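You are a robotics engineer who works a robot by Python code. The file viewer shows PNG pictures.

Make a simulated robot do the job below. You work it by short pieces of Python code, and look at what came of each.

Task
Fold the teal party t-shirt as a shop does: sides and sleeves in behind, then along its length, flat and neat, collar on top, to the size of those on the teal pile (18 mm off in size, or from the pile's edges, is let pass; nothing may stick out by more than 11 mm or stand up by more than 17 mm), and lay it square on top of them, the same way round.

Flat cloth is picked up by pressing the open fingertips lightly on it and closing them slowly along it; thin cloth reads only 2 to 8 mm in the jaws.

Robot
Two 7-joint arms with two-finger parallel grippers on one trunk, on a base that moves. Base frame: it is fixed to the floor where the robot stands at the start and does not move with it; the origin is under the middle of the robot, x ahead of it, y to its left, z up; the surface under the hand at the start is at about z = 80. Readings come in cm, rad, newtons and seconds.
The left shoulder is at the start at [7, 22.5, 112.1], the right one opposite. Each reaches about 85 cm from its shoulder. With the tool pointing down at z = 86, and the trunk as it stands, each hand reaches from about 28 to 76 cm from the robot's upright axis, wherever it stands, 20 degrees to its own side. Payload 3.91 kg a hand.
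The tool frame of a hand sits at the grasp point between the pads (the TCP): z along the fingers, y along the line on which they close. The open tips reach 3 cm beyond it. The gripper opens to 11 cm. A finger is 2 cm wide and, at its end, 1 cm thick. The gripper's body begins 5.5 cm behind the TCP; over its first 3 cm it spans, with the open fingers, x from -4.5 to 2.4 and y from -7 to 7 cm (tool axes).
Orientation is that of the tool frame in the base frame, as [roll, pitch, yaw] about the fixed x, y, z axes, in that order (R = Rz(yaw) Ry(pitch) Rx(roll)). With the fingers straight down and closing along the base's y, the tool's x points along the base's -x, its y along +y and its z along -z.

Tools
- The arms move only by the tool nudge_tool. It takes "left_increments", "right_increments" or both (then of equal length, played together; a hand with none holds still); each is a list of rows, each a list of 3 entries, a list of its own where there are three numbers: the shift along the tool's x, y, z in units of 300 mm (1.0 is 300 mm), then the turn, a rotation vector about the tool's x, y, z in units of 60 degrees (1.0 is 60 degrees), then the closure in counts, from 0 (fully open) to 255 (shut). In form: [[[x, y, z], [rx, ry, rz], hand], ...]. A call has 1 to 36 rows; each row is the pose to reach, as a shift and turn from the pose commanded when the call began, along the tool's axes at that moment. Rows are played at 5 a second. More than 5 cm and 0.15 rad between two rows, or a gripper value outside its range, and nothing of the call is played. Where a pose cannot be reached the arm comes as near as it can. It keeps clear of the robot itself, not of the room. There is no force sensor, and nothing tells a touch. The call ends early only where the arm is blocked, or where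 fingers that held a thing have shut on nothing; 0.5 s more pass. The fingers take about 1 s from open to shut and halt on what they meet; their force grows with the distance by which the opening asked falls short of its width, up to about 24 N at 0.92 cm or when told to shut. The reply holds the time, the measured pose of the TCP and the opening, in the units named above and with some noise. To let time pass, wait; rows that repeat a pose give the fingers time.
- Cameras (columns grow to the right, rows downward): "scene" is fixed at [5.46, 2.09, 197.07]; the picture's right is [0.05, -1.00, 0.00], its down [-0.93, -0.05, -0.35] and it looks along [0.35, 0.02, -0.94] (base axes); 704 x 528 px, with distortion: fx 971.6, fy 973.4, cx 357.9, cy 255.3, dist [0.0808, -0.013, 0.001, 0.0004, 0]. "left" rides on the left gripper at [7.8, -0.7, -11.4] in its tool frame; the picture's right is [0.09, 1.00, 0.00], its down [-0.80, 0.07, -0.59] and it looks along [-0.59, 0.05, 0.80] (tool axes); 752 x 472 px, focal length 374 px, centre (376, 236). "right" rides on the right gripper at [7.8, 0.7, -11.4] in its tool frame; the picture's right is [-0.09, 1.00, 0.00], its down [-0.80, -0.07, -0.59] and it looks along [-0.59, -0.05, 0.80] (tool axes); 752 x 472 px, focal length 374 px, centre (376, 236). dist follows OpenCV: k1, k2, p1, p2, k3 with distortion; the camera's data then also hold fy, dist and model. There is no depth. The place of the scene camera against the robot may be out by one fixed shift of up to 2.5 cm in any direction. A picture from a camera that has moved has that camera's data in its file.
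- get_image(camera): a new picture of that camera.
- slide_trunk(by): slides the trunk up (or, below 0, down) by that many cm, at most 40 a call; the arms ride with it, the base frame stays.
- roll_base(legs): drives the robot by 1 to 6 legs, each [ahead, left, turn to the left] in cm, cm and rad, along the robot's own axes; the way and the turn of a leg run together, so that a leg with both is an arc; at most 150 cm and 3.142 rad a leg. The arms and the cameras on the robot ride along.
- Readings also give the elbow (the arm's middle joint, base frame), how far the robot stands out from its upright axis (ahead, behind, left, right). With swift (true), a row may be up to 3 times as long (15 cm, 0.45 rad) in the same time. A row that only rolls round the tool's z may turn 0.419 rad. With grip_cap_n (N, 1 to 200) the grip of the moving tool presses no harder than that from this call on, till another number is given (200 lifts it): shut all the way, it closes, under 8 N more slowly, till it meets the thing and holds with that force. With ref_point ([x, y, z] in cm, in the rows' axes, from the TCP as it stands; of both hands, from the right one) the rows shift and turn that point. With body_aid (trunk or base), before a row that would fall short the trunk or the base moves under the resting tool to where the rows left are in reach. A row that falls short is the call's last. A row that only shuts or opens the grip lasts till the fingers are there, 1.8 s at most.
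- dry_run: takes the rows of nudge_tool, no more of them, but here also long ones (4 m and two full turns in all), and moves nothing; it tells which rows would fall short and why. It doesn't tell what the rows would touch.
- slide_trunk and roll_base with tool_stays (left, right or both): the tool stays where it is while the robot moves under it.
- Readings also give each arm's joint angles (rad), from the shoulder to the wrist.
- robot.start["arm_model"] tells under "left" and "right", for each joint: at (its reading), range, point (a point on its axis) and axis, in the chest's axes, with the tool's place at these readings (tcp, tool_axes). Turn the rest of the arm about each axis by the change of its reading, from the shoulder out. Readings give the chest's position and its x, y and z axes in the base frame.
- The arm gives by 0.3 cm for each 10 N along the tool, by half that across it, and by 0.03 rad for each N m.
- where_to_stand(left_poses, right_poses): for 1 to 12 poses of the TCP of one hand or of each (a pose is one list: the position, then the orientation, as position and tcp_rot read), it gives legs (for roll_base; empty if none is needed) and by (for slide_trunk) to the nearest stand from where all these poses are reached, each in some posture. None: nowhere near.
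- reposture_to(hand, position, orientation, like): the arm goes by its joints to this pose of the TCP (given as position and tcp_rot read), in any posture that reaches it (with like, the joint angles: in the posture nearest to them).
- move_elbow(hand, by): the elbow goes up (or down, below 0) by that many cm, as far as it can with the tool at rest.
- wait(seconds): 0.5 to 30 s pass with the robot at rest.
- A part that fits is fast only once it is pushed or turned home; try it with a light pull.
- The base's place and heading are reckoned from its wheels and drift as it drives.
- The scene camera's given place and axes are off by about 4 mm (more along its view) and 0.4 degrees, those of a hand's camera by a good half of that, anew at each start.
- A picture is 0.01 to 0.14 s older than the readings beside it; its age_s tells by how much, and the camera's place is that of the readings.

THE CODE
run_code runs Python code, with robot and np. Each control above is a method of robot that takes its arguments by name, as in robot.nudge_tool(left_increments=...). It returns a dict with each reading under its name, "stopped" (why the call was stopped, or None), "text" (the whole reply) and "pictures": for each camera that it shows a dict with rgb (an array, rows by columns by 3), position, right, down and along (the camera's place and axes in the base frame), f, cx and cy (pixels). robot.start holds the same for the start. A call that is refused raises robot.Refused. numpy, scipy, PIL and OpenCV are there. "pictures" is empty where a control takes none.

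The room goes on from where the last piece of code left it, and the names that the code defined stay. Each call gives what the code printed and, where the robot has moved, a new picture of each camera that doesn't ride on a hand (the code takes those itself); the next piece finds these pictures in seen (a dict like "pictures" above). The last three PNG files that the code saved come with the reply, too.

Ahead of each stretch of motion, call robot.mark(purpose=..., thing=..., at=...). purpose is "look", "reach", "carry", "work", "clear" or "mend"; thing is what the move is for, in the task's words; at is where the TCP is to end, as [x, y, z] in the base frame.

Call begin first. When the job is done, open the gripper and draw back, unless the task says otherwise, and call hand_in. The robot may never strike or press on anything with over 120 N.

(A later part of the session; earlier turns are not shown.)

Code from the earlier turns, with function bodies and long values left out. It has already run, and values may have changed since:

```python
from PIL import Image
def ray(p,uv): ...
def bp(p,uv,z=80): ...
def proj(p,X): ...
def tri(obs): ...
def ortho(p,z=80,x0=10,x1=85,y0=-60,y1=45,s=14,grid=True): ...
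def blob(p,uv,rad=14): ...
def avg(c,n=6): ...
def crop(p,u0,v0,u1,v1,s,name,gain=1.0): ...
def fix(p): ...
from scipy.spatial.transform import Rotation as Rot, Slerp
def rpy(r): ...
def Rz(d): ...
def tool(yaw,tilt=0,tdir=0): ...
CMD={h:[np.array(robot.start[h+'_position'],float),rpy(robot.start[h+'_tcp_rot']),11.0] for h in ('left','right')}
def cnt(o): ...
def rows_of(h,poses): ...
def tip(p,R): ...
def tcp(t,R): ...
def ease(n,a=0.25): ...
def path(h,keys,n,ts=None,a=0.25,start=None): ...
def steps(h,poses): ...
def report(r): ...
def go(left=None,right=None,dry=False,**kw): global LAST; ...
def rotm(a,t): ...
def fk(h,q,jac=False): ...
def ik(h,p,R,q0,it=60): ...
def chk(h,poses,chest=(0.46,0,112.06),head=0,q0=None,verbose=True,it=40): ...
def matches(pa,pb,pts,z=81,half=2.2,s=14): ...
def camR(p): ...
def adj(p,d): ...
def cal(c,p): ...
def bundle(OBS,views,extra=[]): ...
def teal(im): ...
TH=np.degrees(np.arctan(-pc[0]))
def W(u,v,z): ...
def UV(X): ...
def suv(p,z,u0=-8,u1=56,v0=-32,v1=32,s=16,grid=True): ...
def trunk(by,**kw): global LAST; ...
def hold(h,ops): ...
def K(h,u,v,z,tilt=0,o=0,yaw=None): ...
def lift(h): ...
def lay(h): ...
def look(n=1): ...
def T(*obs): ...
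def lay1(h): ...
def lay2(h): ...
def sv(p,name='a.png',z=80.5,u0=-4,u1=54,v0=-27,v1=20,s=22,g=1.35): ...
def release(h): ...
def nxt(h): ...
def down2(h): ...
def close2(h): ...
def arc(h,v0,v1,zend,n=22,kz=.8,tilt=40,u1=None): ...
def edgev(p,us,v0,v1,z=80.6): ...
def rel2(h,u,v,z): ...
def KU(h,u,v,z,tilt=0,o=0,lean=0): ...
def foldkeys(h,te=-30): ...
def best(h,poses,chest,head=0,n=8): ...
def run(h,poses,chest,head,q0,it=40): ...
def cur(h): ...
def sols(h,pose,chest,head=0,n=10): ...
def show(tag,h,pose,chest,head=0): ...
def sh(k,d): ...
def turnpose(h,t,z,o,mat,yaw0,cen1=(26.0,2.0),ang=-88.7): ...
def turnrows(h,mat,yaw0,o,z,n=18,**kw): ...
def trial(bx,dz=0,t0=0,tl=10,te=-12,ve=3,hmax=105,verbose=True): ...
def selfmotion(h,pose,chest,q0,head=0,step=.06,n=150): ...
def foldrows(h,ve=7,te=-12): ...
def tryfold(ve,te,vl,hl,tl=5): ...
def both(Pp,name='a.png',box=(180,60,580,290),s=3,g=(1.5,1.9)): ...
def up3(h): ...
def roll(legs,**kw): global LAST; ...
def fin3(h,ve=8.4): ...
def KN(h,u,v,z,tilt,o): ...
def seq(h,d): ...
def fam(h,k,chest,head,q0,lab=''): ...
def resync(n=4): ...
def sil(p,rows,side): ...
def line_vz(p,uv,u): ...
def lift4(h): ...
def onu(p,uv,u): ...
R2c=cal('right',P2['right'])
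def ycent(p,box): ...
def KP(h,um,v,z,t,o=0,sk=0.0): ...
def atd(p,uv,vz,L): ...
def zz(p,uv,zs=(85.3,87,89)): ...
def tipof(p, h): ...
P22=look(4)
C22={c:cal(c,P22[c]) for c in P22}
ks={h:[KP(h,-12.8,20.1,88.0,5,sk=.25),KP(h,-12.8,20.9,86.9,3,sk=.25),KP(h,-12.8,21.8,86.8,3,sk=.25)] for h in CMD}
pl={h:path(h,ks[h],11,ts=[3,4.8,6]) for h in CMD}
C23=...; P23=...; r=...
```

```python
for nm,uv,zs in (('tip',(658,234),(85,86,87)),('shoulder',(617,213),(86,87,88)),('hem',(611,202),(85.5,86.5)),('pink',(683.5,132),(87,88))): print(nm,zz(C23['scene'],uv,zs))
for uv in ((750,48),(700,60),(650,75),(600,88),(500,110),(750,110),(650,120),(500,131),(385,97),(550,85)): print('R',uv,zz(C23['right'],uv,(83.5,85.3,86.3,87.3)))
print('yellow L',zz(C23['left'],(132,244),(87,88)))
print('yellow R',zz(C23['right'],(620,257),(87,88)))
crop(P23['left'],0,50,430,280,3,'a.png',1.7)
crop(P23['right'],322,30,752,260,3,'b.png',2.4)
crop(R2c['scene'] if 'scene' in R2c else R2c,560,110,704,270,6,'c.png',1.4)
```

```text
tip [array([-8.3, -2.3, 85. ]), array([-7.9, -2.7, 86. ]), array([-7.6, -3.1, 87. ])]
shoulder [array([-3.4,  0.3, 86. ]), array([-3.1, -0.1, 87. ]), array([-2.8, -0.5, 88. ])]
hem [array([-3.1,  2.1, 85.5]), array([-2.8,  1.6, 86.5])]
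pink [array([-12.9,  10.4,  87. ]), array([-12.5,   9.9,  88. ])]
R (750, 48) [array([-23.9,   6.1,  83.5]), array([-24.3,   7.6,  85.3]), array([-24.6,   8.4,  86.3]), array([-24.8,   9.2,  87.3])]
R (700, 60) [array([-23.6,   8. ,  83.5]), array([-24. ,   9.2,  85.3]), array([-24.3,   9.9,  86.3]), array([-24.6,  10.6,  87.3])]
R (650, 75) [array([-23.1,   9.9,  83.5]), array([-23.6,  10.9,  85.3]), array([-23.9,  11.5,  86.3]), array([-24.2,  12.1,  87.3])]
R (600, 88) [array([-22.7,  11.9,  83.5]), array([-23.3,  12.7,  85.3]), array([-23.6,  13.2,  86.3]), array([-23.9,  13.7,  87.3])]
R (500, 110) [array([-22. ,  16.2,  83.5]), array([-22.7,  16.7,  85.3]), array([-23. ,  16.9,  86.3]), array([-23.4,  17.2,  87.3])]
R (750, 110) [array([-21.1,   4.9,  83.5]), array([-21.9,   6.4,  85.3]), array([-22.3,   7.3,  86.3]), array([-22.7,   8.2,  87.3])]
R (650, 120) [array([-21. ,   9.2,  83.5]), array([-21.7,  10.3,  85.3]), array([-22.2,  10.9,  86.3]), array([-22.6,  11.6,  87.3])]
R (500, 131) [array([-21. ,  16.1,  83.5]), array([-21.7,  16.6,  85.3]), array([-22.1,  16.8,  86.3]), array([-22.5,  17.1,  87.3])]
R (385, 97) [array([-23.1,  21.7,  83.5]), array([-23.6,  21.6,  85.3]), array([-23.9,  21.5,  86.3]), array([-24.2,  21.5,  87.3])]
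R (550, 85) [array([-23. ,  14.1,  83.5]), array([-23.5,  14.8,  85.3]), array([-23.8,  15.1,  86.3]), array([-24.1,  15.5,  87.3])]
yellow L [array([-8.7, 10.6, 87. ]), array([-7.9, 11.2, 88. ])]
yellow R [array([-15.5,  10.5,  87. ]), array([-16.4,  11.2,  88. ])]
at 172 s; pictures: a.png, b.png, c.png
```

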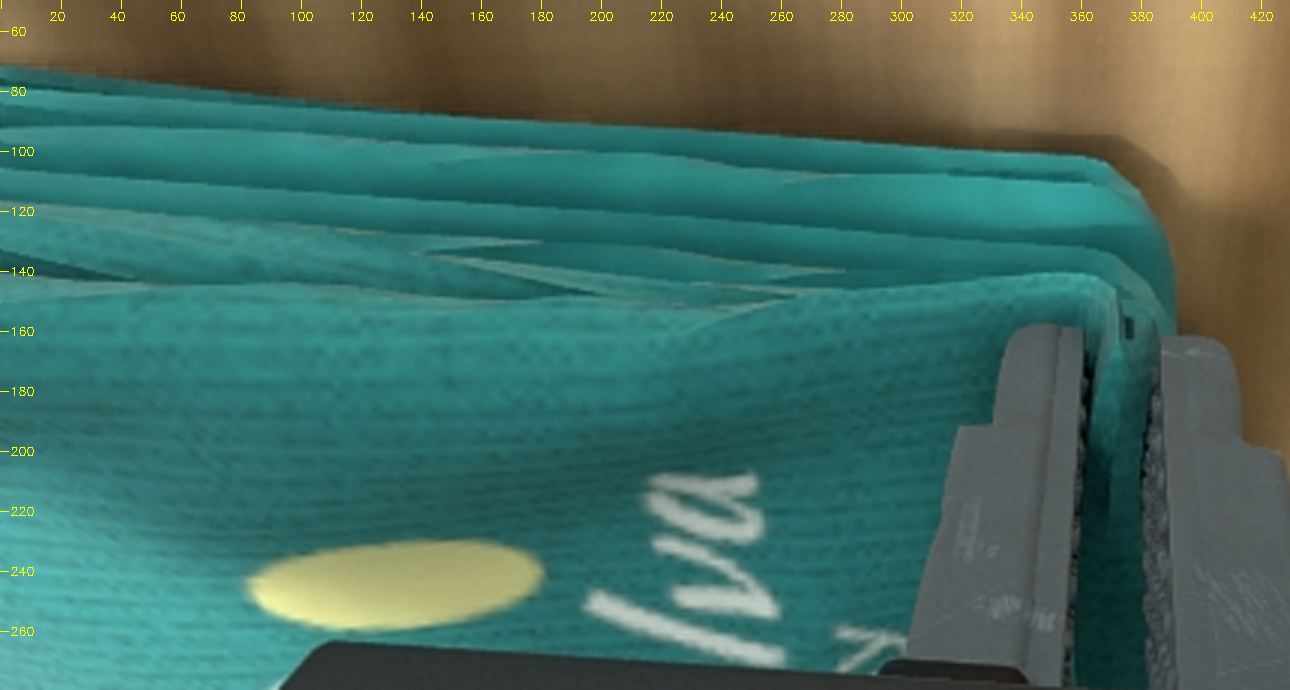

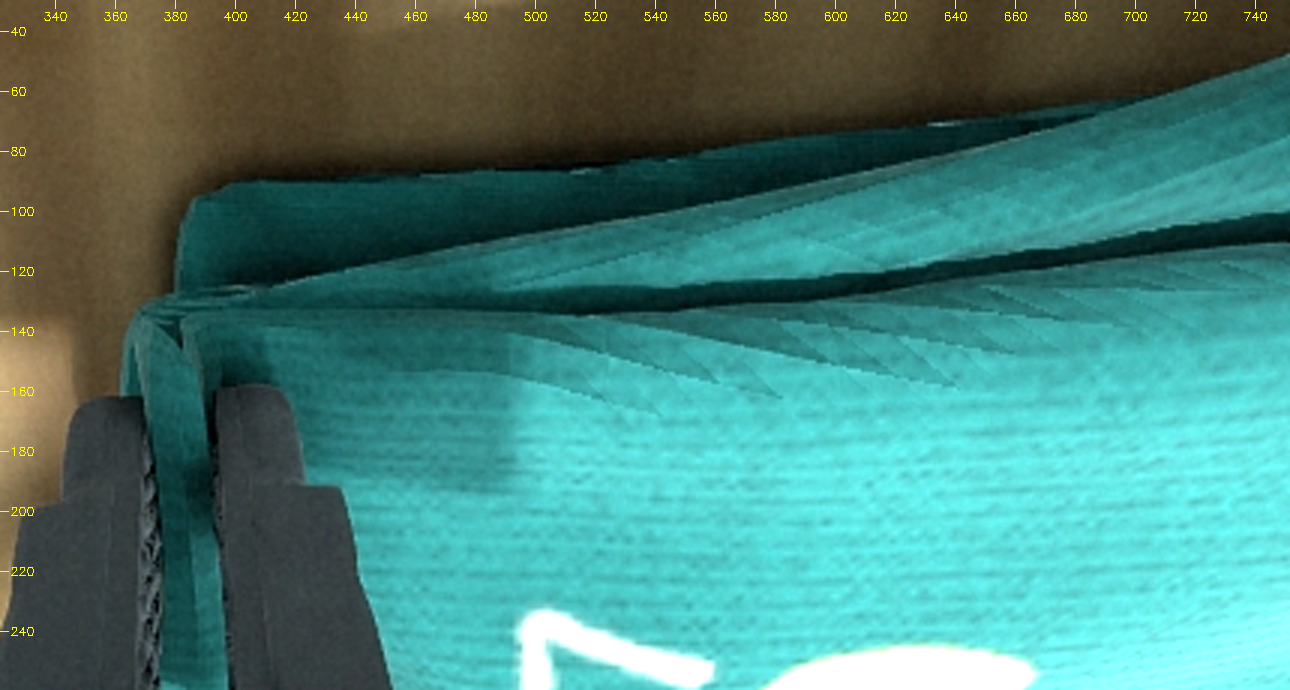

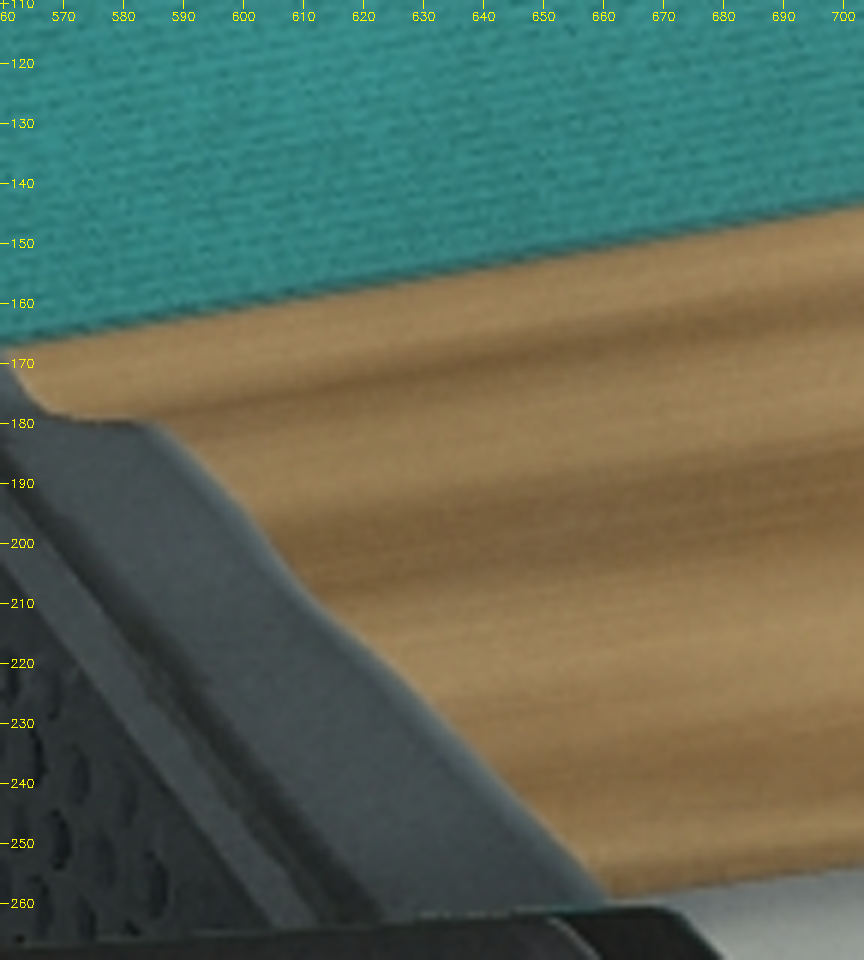

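```python
uh={'left':-4.7,'right':-20.9};dv={'left':-.12,'right':.12}
pl={}
for h in CMD:
    a=[K(h,uh[h],21.85+dv[h],87.3,3,1.5),K(h,uh[h],21.9+dv[h],87.6,4,1.8),K(h,uh[h],22.0+dv[h],87.8,6,2.0)]
    b=path(h,[KN(h,uh[h],21.3+dv[h],88.1,22,4.5)],6,start=a[-1])
    pl[h]=a+b
r=go(pl['left'],pl['right'],dry=True)
if 'every row' in r['text']:
    robot.mark(purpose="clear",thing="folded teal party t-shirt",at=[float(x) for x in (pl['left'][-1][0]+pl['right'][-1][0])/2])
    r=go(pl['left'],pl['right'])
    P24=look(4); C24={c:cal(c,P24[c]) for c in P24}
    both(P24,'a.png',box=(150,60,600,290))
```

```text
left max step [0.5  0.06]
right max step [0.5  0.06]
every row is in reach
t 174.9 stopped None
left [ 76.25 -26.79  91.75] err [-0.06  0.09  0.03] rot err [0.21 0.22 0.19] open 4.51 q [1.637, -0.035, -2.15, 1.018, -0.965, -0.014, 1.243] elbow [49.1, -7.9, 128.3]
right [ 78.12 -42.92  91.91] err [-0.04  0.06  0.19] rot err [ 0.31 -0.18 -0.  ] open 4.58 q [0.515, -0.026, -0.103, 1.325, -0.218, -1.445, -1.337] elbow [35.8, -49.2, 102.3]
[]
at 175 s; pictures: scene, s.png, h.png, a.png
```

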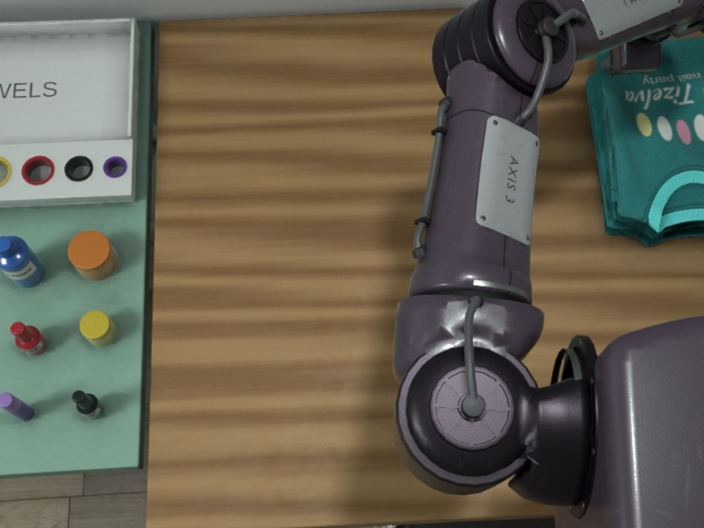

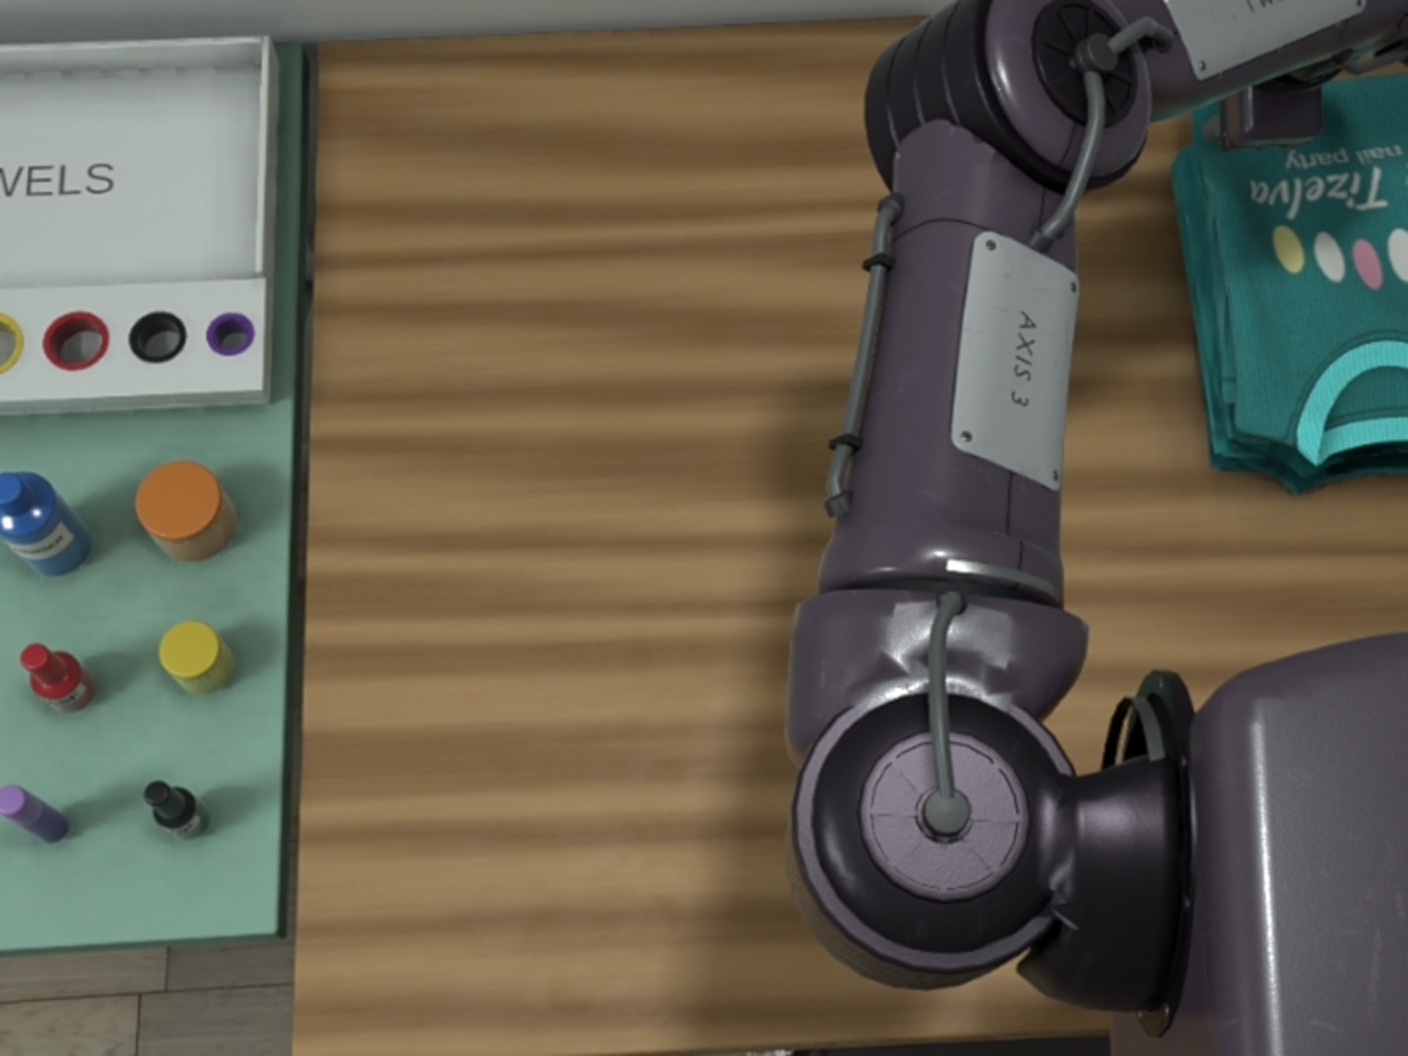

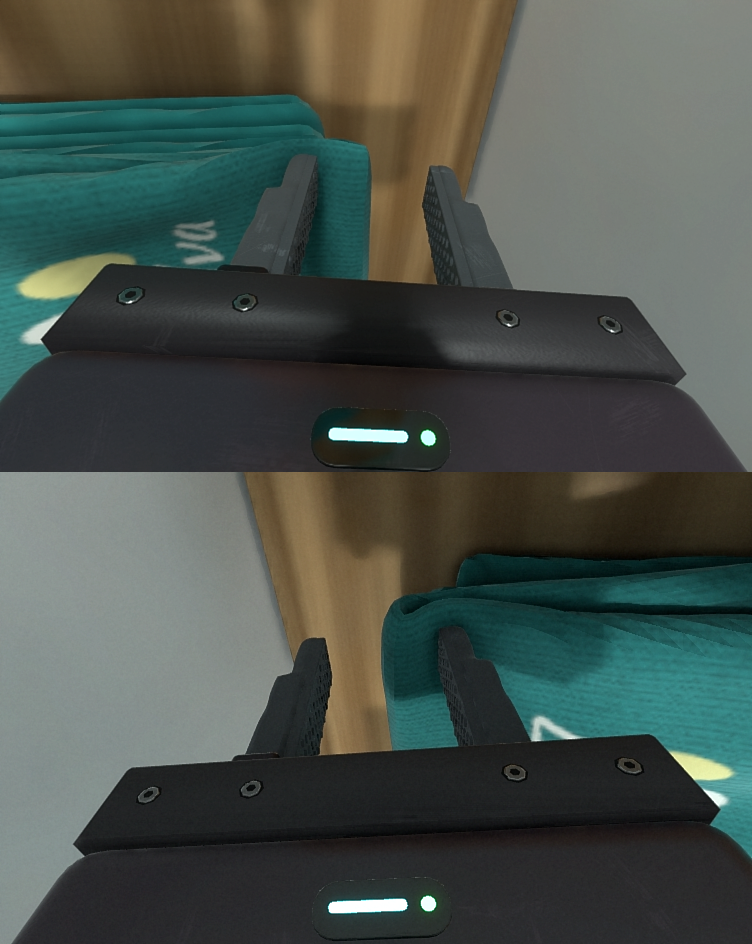

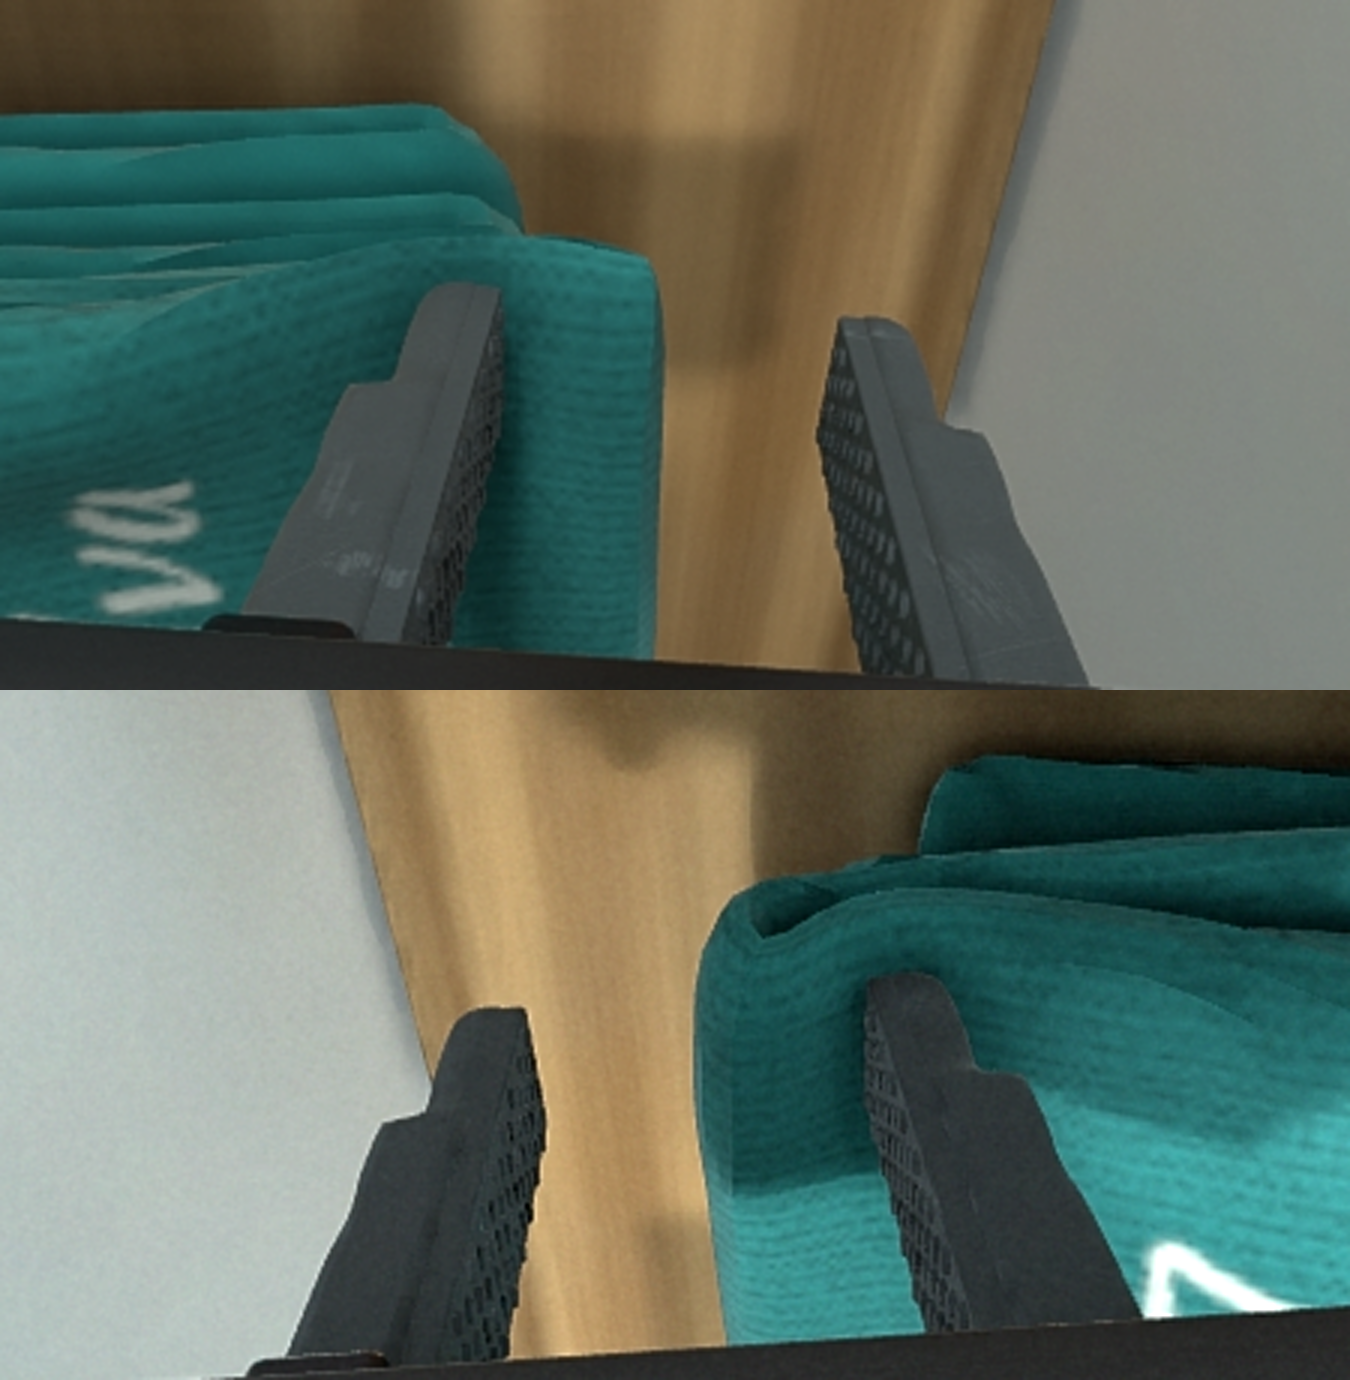

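```python
for uv in ((370,150),(370,200),(368,260)): print('L',uv,zz(C24['left'],uv,(87,88,89)))
for uv in ((388,135),(382,180),(390,260)): print('R',uv,zz(C24['right'],uv,(87,88,89)))
crop(P24['scene'],560,20,704,270,4,'a.png',1.4)
Image.fromarray(suv(C24['scene'],87.5,-20,4,-8,28,24)).save('b.png')
print(P23['scene']['position'],C23['scene']['position'])
```

```text
L (370, 150) [array([-4. , 23.8, 87. ]), array([-3.5, 23.3, 88. ]), array([-3.1, 22.9, 89. ])]
L (370, 200) [array([-6.7, 24. , 87. ]), array([-6.1, 23.6, 88. ]), array([-5.4, 23.1, 89. ])]
L (368, 260) [array([-10.8,  24.3,  87. ]), array([-9.9, 23.8, 88. ]), array([-9. , 23.3, 89. ])]
R (388, 135) [array([-21.8,  24. ,  87. ]), array([-22.3,  23.6,  88. ]), array([-22.7,  23.2,  89. ])]
R (382, 180) [array([-19.4,  24.5,  87. ]), array([-20. ,  24.1,  88. ]), array([-20.6,  23.6,  89. ])]
R (390, 260) [array([-14.1,  24.5,  87. ]), array([-15.1,  24.1,  88. ]), array([-16. ,  23.6,  89. ])]
[  5.46   2.09 197.07] [  5.51   1.87 196.7 ]
at 175 s; pictures: a.png, b.png
```

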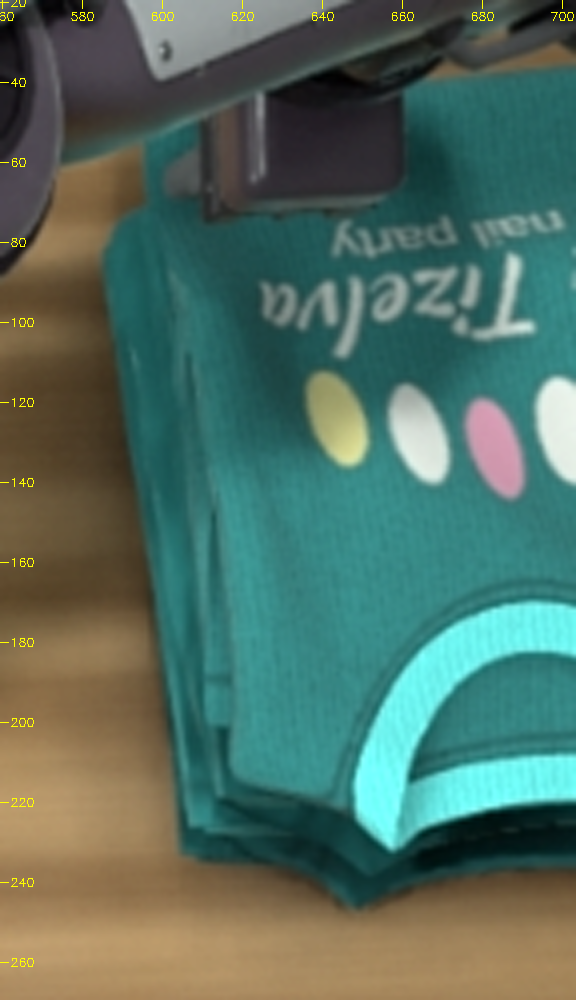

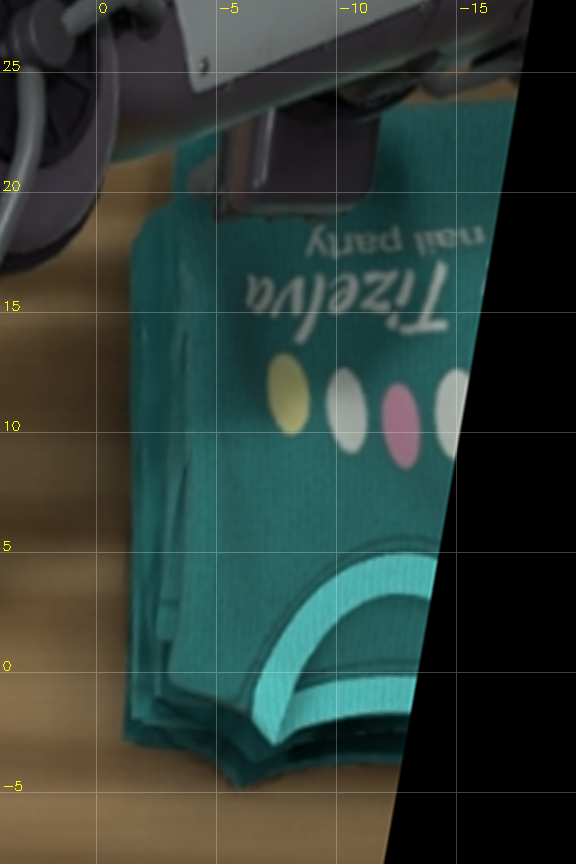

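```python
def KL(u,v,z,tilt,az,o,roll=0):
    """left hand, tips swung by tilt toward azimuth az (0: +v, negative: toward -u); closing in the tilt's plane"""
    R=tool(-90+TH+az,tilt,TH+az)*Rot.from_rotvec([0,0,np.radians(roll)]); return (tcp(W(u,v,z),R),R,o)
ks={'left':[KN('left',-4.7,21.3,90.5,22,4.5),K('left',-5,17,96,24,4),KL(-8,0,96,38,-10,2)],
    'right':[KN('right',-20.9,21.5,90.5,22,4.5),K('right',-21,17,96,15,4.5),K('right',-21,5,96,0,4.5)]}
pl={h:path(h,ks[h],16,ts=[1,2.6,6.5]) for h in CMD}
r=go(pl['left'],pl['right'],dry=True)
```

```text
left max step [3.17 0.04]
right max step [3.14 0.04]
right hand would fall short: row 11, 12, 13, 14, 15, 16 (row 11: joint 6 at its end (1 is at the shoulder); short by 0.7 cm and 0.017 rad; another posture of the arm reaches the last pose; with body_aid the robot looks for a place from which the rows are in reach)
at 175 s; pictures: scene
```

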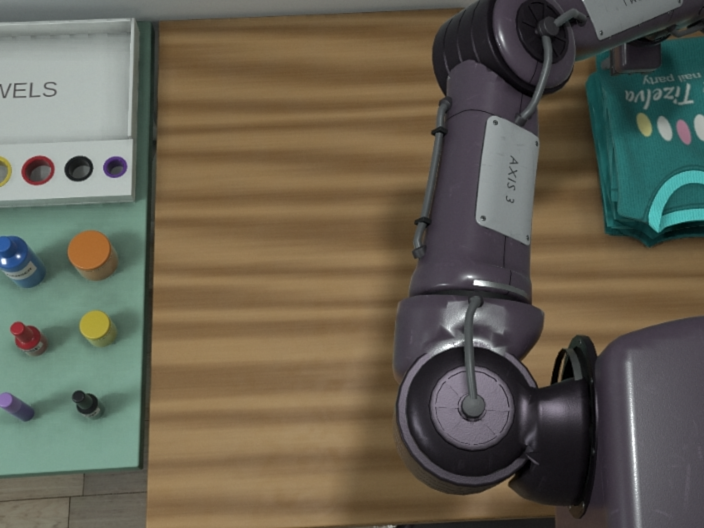

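```python
ks={'left':[KN('left',-4.7,21.3,90.5,22,4.5),K('left',-5,17,95,20,4),K('left',-7,6,96,12,3.5)],
    'right':[KN('right',-20.9,21.5,90.5,22,4.5),K('right',-21.5,17,94,26,4),K('right',-23,6,93,35,3.5)]}
pl={h:path(h,ks[h],14,ts=[1,2.6,6]) for h in CMD}
r=go(pl['left'],pl['right'],dry=True)
if 'every row' in r['text']:
    robot.mark(purpose="reach",thing="hem corner of the teal party t-shirt",at=[float(x) for x in pl['right'][-1][0]])
    r=go(pl['left'],pl['right'])
    P25=look(6); C25={c:cal(c,P25[c]) for c in P25}
```

```text
left max step [2.92 0.02]
right max step [3.   0.03]
every row is in reach
t 178.0 stopped None
left [ 59.84 -30.85  98.99] err [-0.02 -0.01  0.06] rot err [0.51 0.04 0.08] open 3.6 q [1.843, 0.059, -1.957, 1.611, -1.215, 0.045, 1.642] elbow [48.3, -5.2, 134.7]
right [ 60.28 -46.8   95.63] err [-0.08  0.07  0.17] rot err [ 0.11  0.03 -0.  ] open 3.67 q [-0.168, -0.016, 0.009, 2.196, -0.332, -1.41, -1.339] elbow [16.3, -49.8, 97.4]
[]
at 178 s; pictures: scene, s.png, h.png
```

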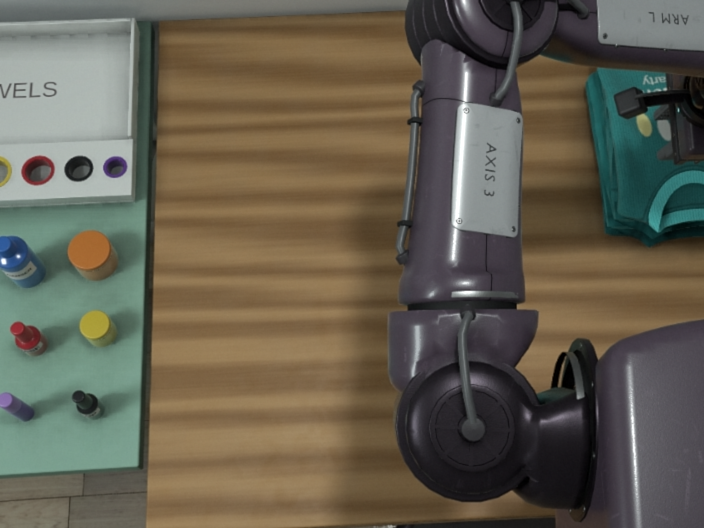

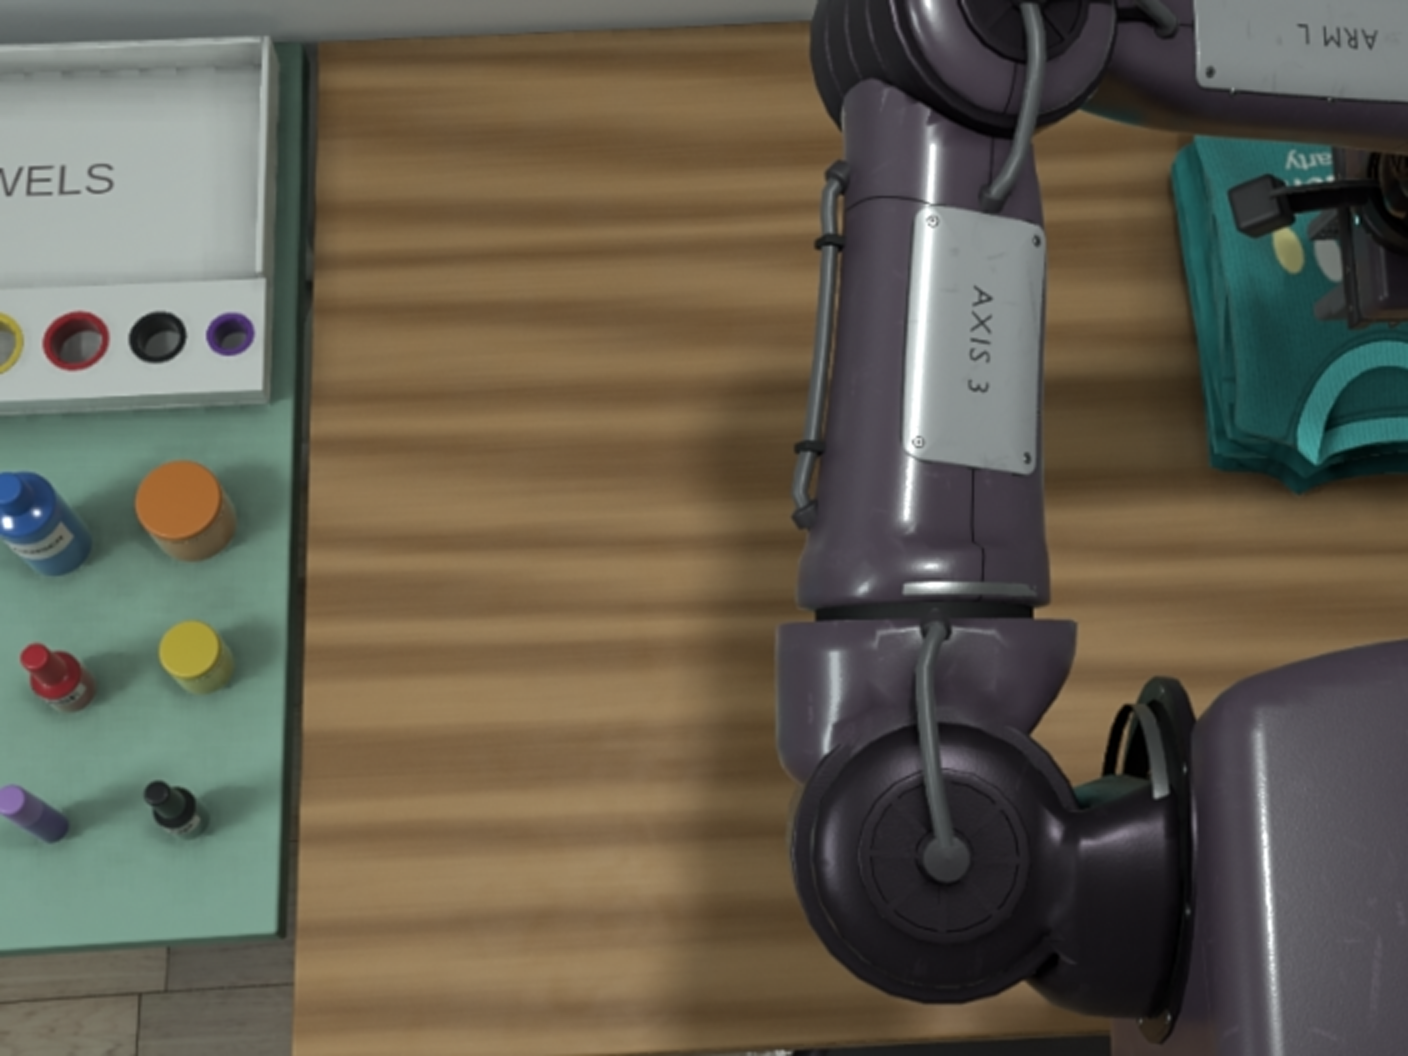

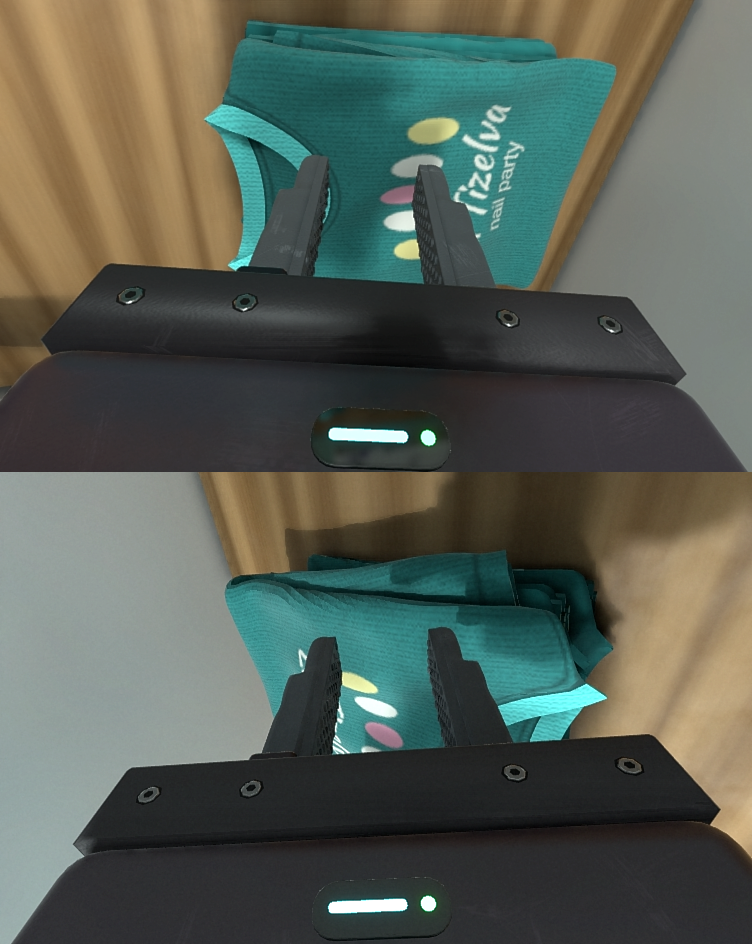

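```python
crop(P25['right'],210,60,630,290,3,'a.png',2.2)
crop(P25['left'],190,0,630,295,3,'b.png',1.6)
crop(P25['right'],440,65,620,245,6,'c.png',2.6)
for h in ('left','right'): print(h,UV(C25[h]['position']),C25[h]['position'][2])
```

```text
left [[0.6  2.37]] 110.02708723427419
right [[-30.51  -2.61]] 104.7481949180622
at 178 s; pictures: a.png, b.png, c.png
```

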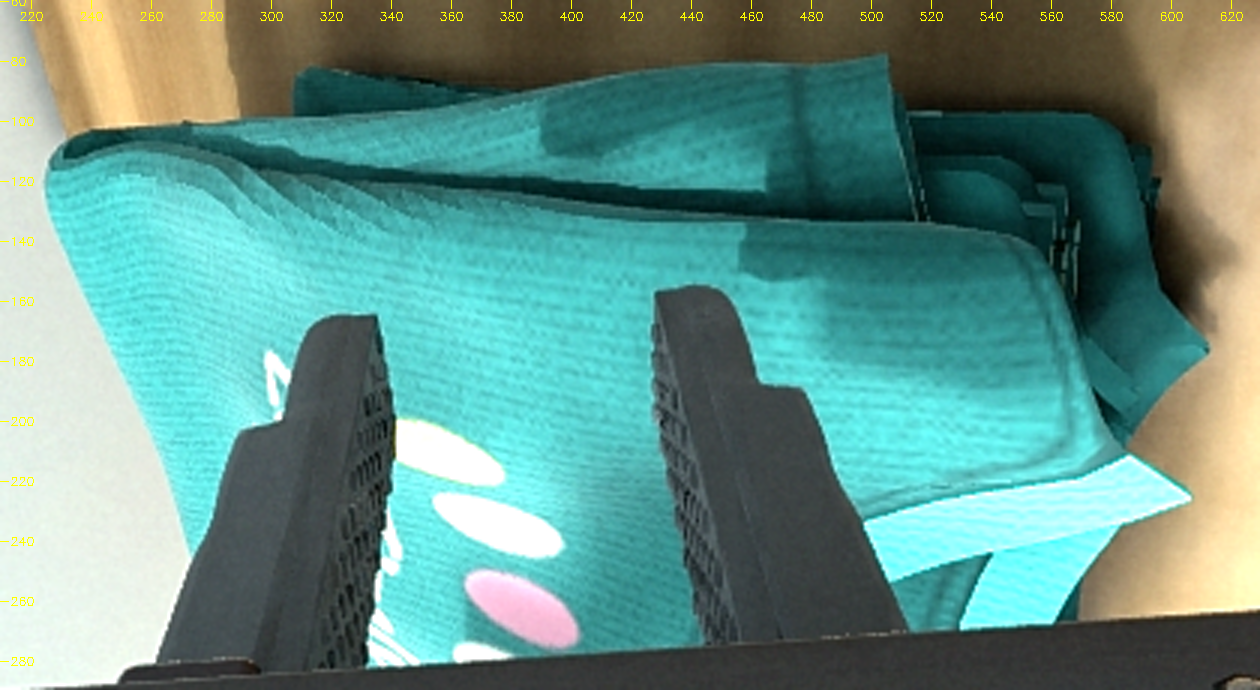

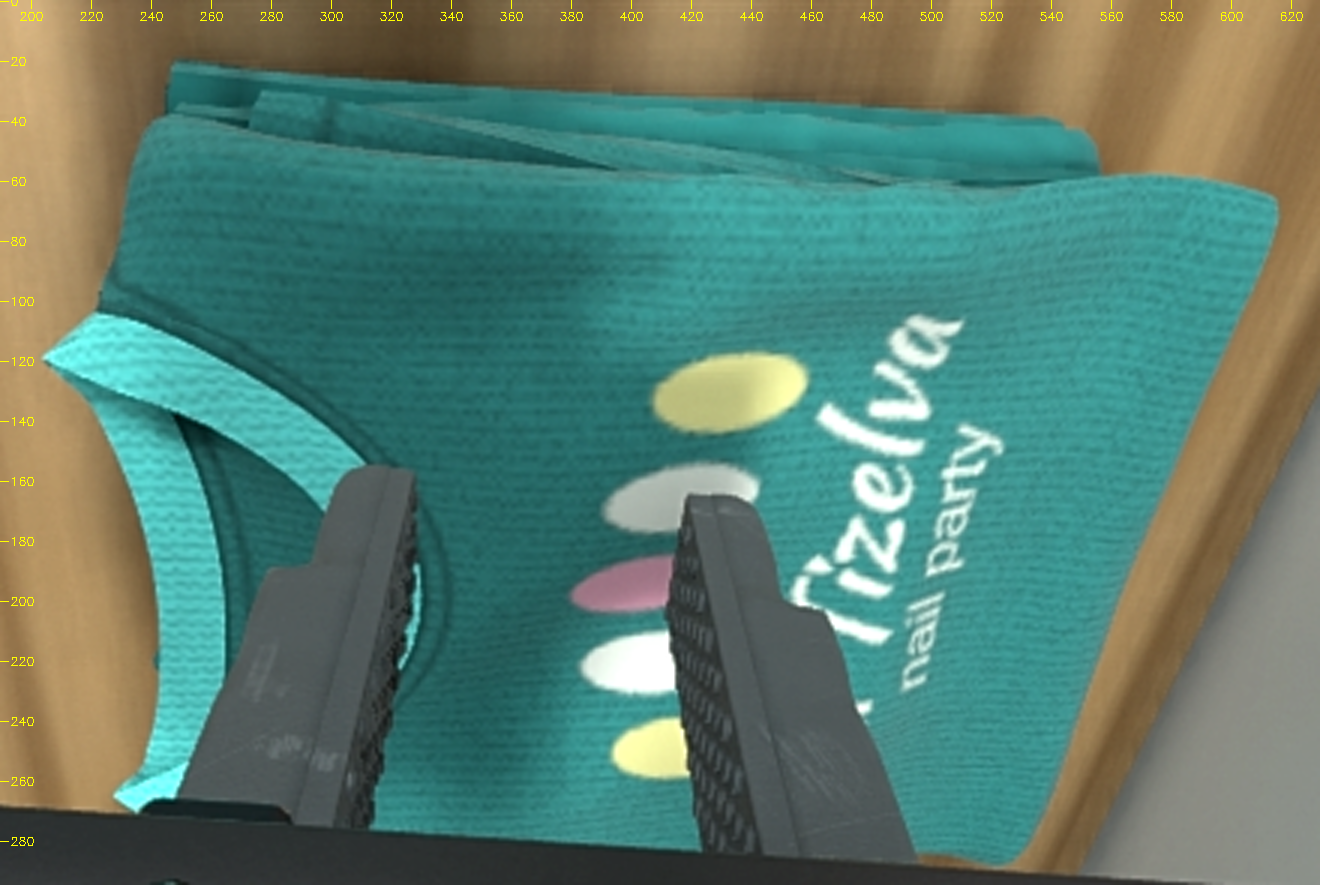

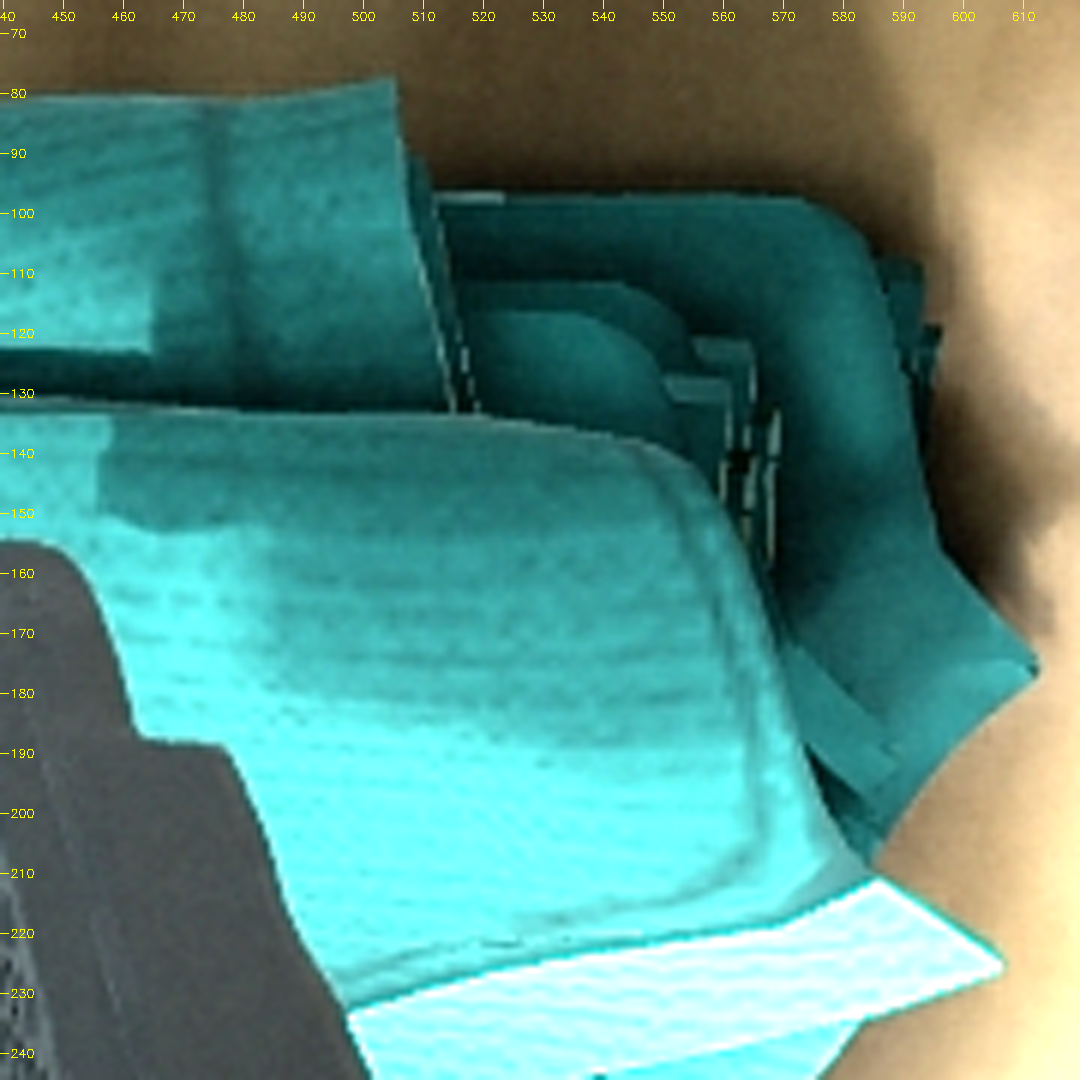

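```python
L,Rr_,S_=C25['left'],C25['right'],C25['scene']
print('collar R',end=' ');T((L,(228,264.5)),(Rr_,(607,225.5)))
print('collar L',end=' ');T((L,(204,119)),(S_,(657.5,232.5)))
print('pink near end',end=' ');T((L,(380,198)),(Rr_,(402,272)))
print('white R near end',end=' ');T((L,(383,222)),(Rr_,(397,241)))
print('yellow R near end',end=' ');T((L,(393,250)),(Rr_,(377,217)))
print('yellow L',end=' ');T((L,(433,130)),(S_,(644,124.5)))
print('yellow L',end=' ');T((L,(433,130)),(C23['left'],(132,244)))
print('fold R corner',end=' ');T((L,(526,287)),(Rr_,(229,115)))
for uv in ((505,78),(475,80),(430,81),(380,91),(330,99),(270,101),(515,132),(550,140),(450,131),(350,122),(260,107)): print('R',uv,zz(Rr_,uv,(86,87,88)))
for uv in ((276,30),(245,38),(300,48),(400,57),(500,62),(580,58),(615,66),(570,170)): print('L',uv,zz(L,uv,(86,87,88)))
print('pile top shoulder R',zz(Rr_,(535,117),(84.5,85.3)),'pile mid',zz(Rr_,(543,112),(83,83.5)),'bottom',zz(Rr_,(575,97),(81,81.6)))
```

```text
collar R uvz [-18.94  -2.4 ] 86.51 [array([-0.3,  0. ]), array([-0.4, -0.2])]
collar L uvz [-8.   -2.36] 85.66 [array([0. , 0.6]), array([-0.3,  0. ])]
pink near end uvz [-12.4    8.62] 88.36 [array([0.6, 0.2]), array([0.7, 0.2])]
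white R near end uvz [-14.72   9.16] 87.94 [array([0.4, 0.2]), array([0.5, 0.1])]
yellow R near end uvz [-16.88  10.04] 88.67 [array([0.9, 0.5]), array([1.3, 0.2])]
yellow L uvz [-9.58 13.84] 83.03 [array([0.1, 0.7]), array([-0.4,  0.2])]
yellow L uvz [-7.52 11.53] 88.47 [array([0.2, 0.6]), array([-0.3, -0.8])]
fold R corner uvz [-22.11  23.21] 88.75 [array([-1. , -0.7]), array([-1.5, -0. ])]
R (505, 78) [array([-25.3,   3.5,  86. ]), array([-25.6,   3.2,  87. ]), array([-25.9,   2.9,  88. ])]
R (475, 80) [array([-25.1,   5. ,  86. ]), array([-25.4,   4.6,  87. ]), array([-25.7,   4.2,  88. ])]
R (430, 81) [array([-24.9,   7.6,  86. ]), array([-25.2,   7. ,  87. ]), array([-25.5,   6.5,  88. ])]
R (380, 91) [array([-24.1,  11. ,  86. ]), array([-24.4,  10.2,  87. ]), array([-24.8,   9.5,  88. ])]
R (330, 99) [array([-23.2,  15.1,  86. ]), array([-23.6,  14.2,  87. ]), array([-24. ,  13.2,  88. ])]
R (270, 101) [array([-22.5,  21.4,  86. ]), array([-22.9,  20.1,  87. ]), array([-23.3,  18.8,  88. ])]
R (515, 132) [array([-22.8,   2.7,  86. ]), array([-23.2,   2.5,  87. ]), array([-23.6,   2.2,  88. ])]
R (550, 140) [array([-22.6,   1. ,  86. ]), array([-23. ,   0.8,  87. ]), array([-23.4,   0.6,  88. ])]
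R (450, 131) [array([-22.3,   6.3,  86. ]), array([-22.7,   5.9,  87. ]), array([-23.2,   5.4,  88. ])]
R (350, 122) [array([-21.9,  13.7,  86. ]), array([-22.3,  12.8,  87. ]), array([-22.8,  11.9,  88. ])]
R (260, 107) [array([-21.9,  22.8,  86. ]), array([-22.3,  21.5,  87. ]), array([-22.8,  20.1,  88. ])]
L (276, 30) [array([-2.8,  2.3, 86. ]), array([-2.7,  2.3, 87. ]), array([-2.5,  2.3, 88. ])]
L (245, 38) [array([-3.3,  0.6, 86. ]), array([-3.1,  0.6, 87. ]), array([-3. ,  0.7, 88. ])]
L (300, 48) [array([-3.6,  3.5, 86. ]), array([-3.5,  3.5, 87. ]), array([-3.3,  3.4, 88. ])]
L (400, 57) [array([-3.8,  9.5, 86. ]), array([-3.6,  9.2, 87. ]), array([-3.5,  8.9, 88. ])]
L (500, 62) [array([-3.8, 16.3, 86. ]), array([-3.6, 15.8, 87. ]), array([-3.4, 15.2, 88. ])]
L (580, 58) [array([-3.3, 22.2, 86. ]), array([-3.1, 21.4, 87. ]), array([-3. , 20.6, 88. ])]
L (615, 66) [array([-3.7, 25.3, 86. ]), array([-3.5, 24.4, 87. ]), array([-3.3, 23.4, 88. ])]
L (570, 170) [array([-11.7,  25.3,  86. ]), array([-11.2,  24.3,  87. ]), array([-10.7,  23.4,  88. ])]
pile top shoulder R [array([-23.1,   2.3,  84.5]), array([-23.4,   2.1,  85.3])] pile mid [array([-22.9,   2.2,  83. ]), array([-23. ,   2.1,  83.5])] bottom [array([-23.2,   1.1,  81. ]), array([-23.4,   1. ,  81.6])]
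at 178 s; pictures: none, as the robot has not moved
```

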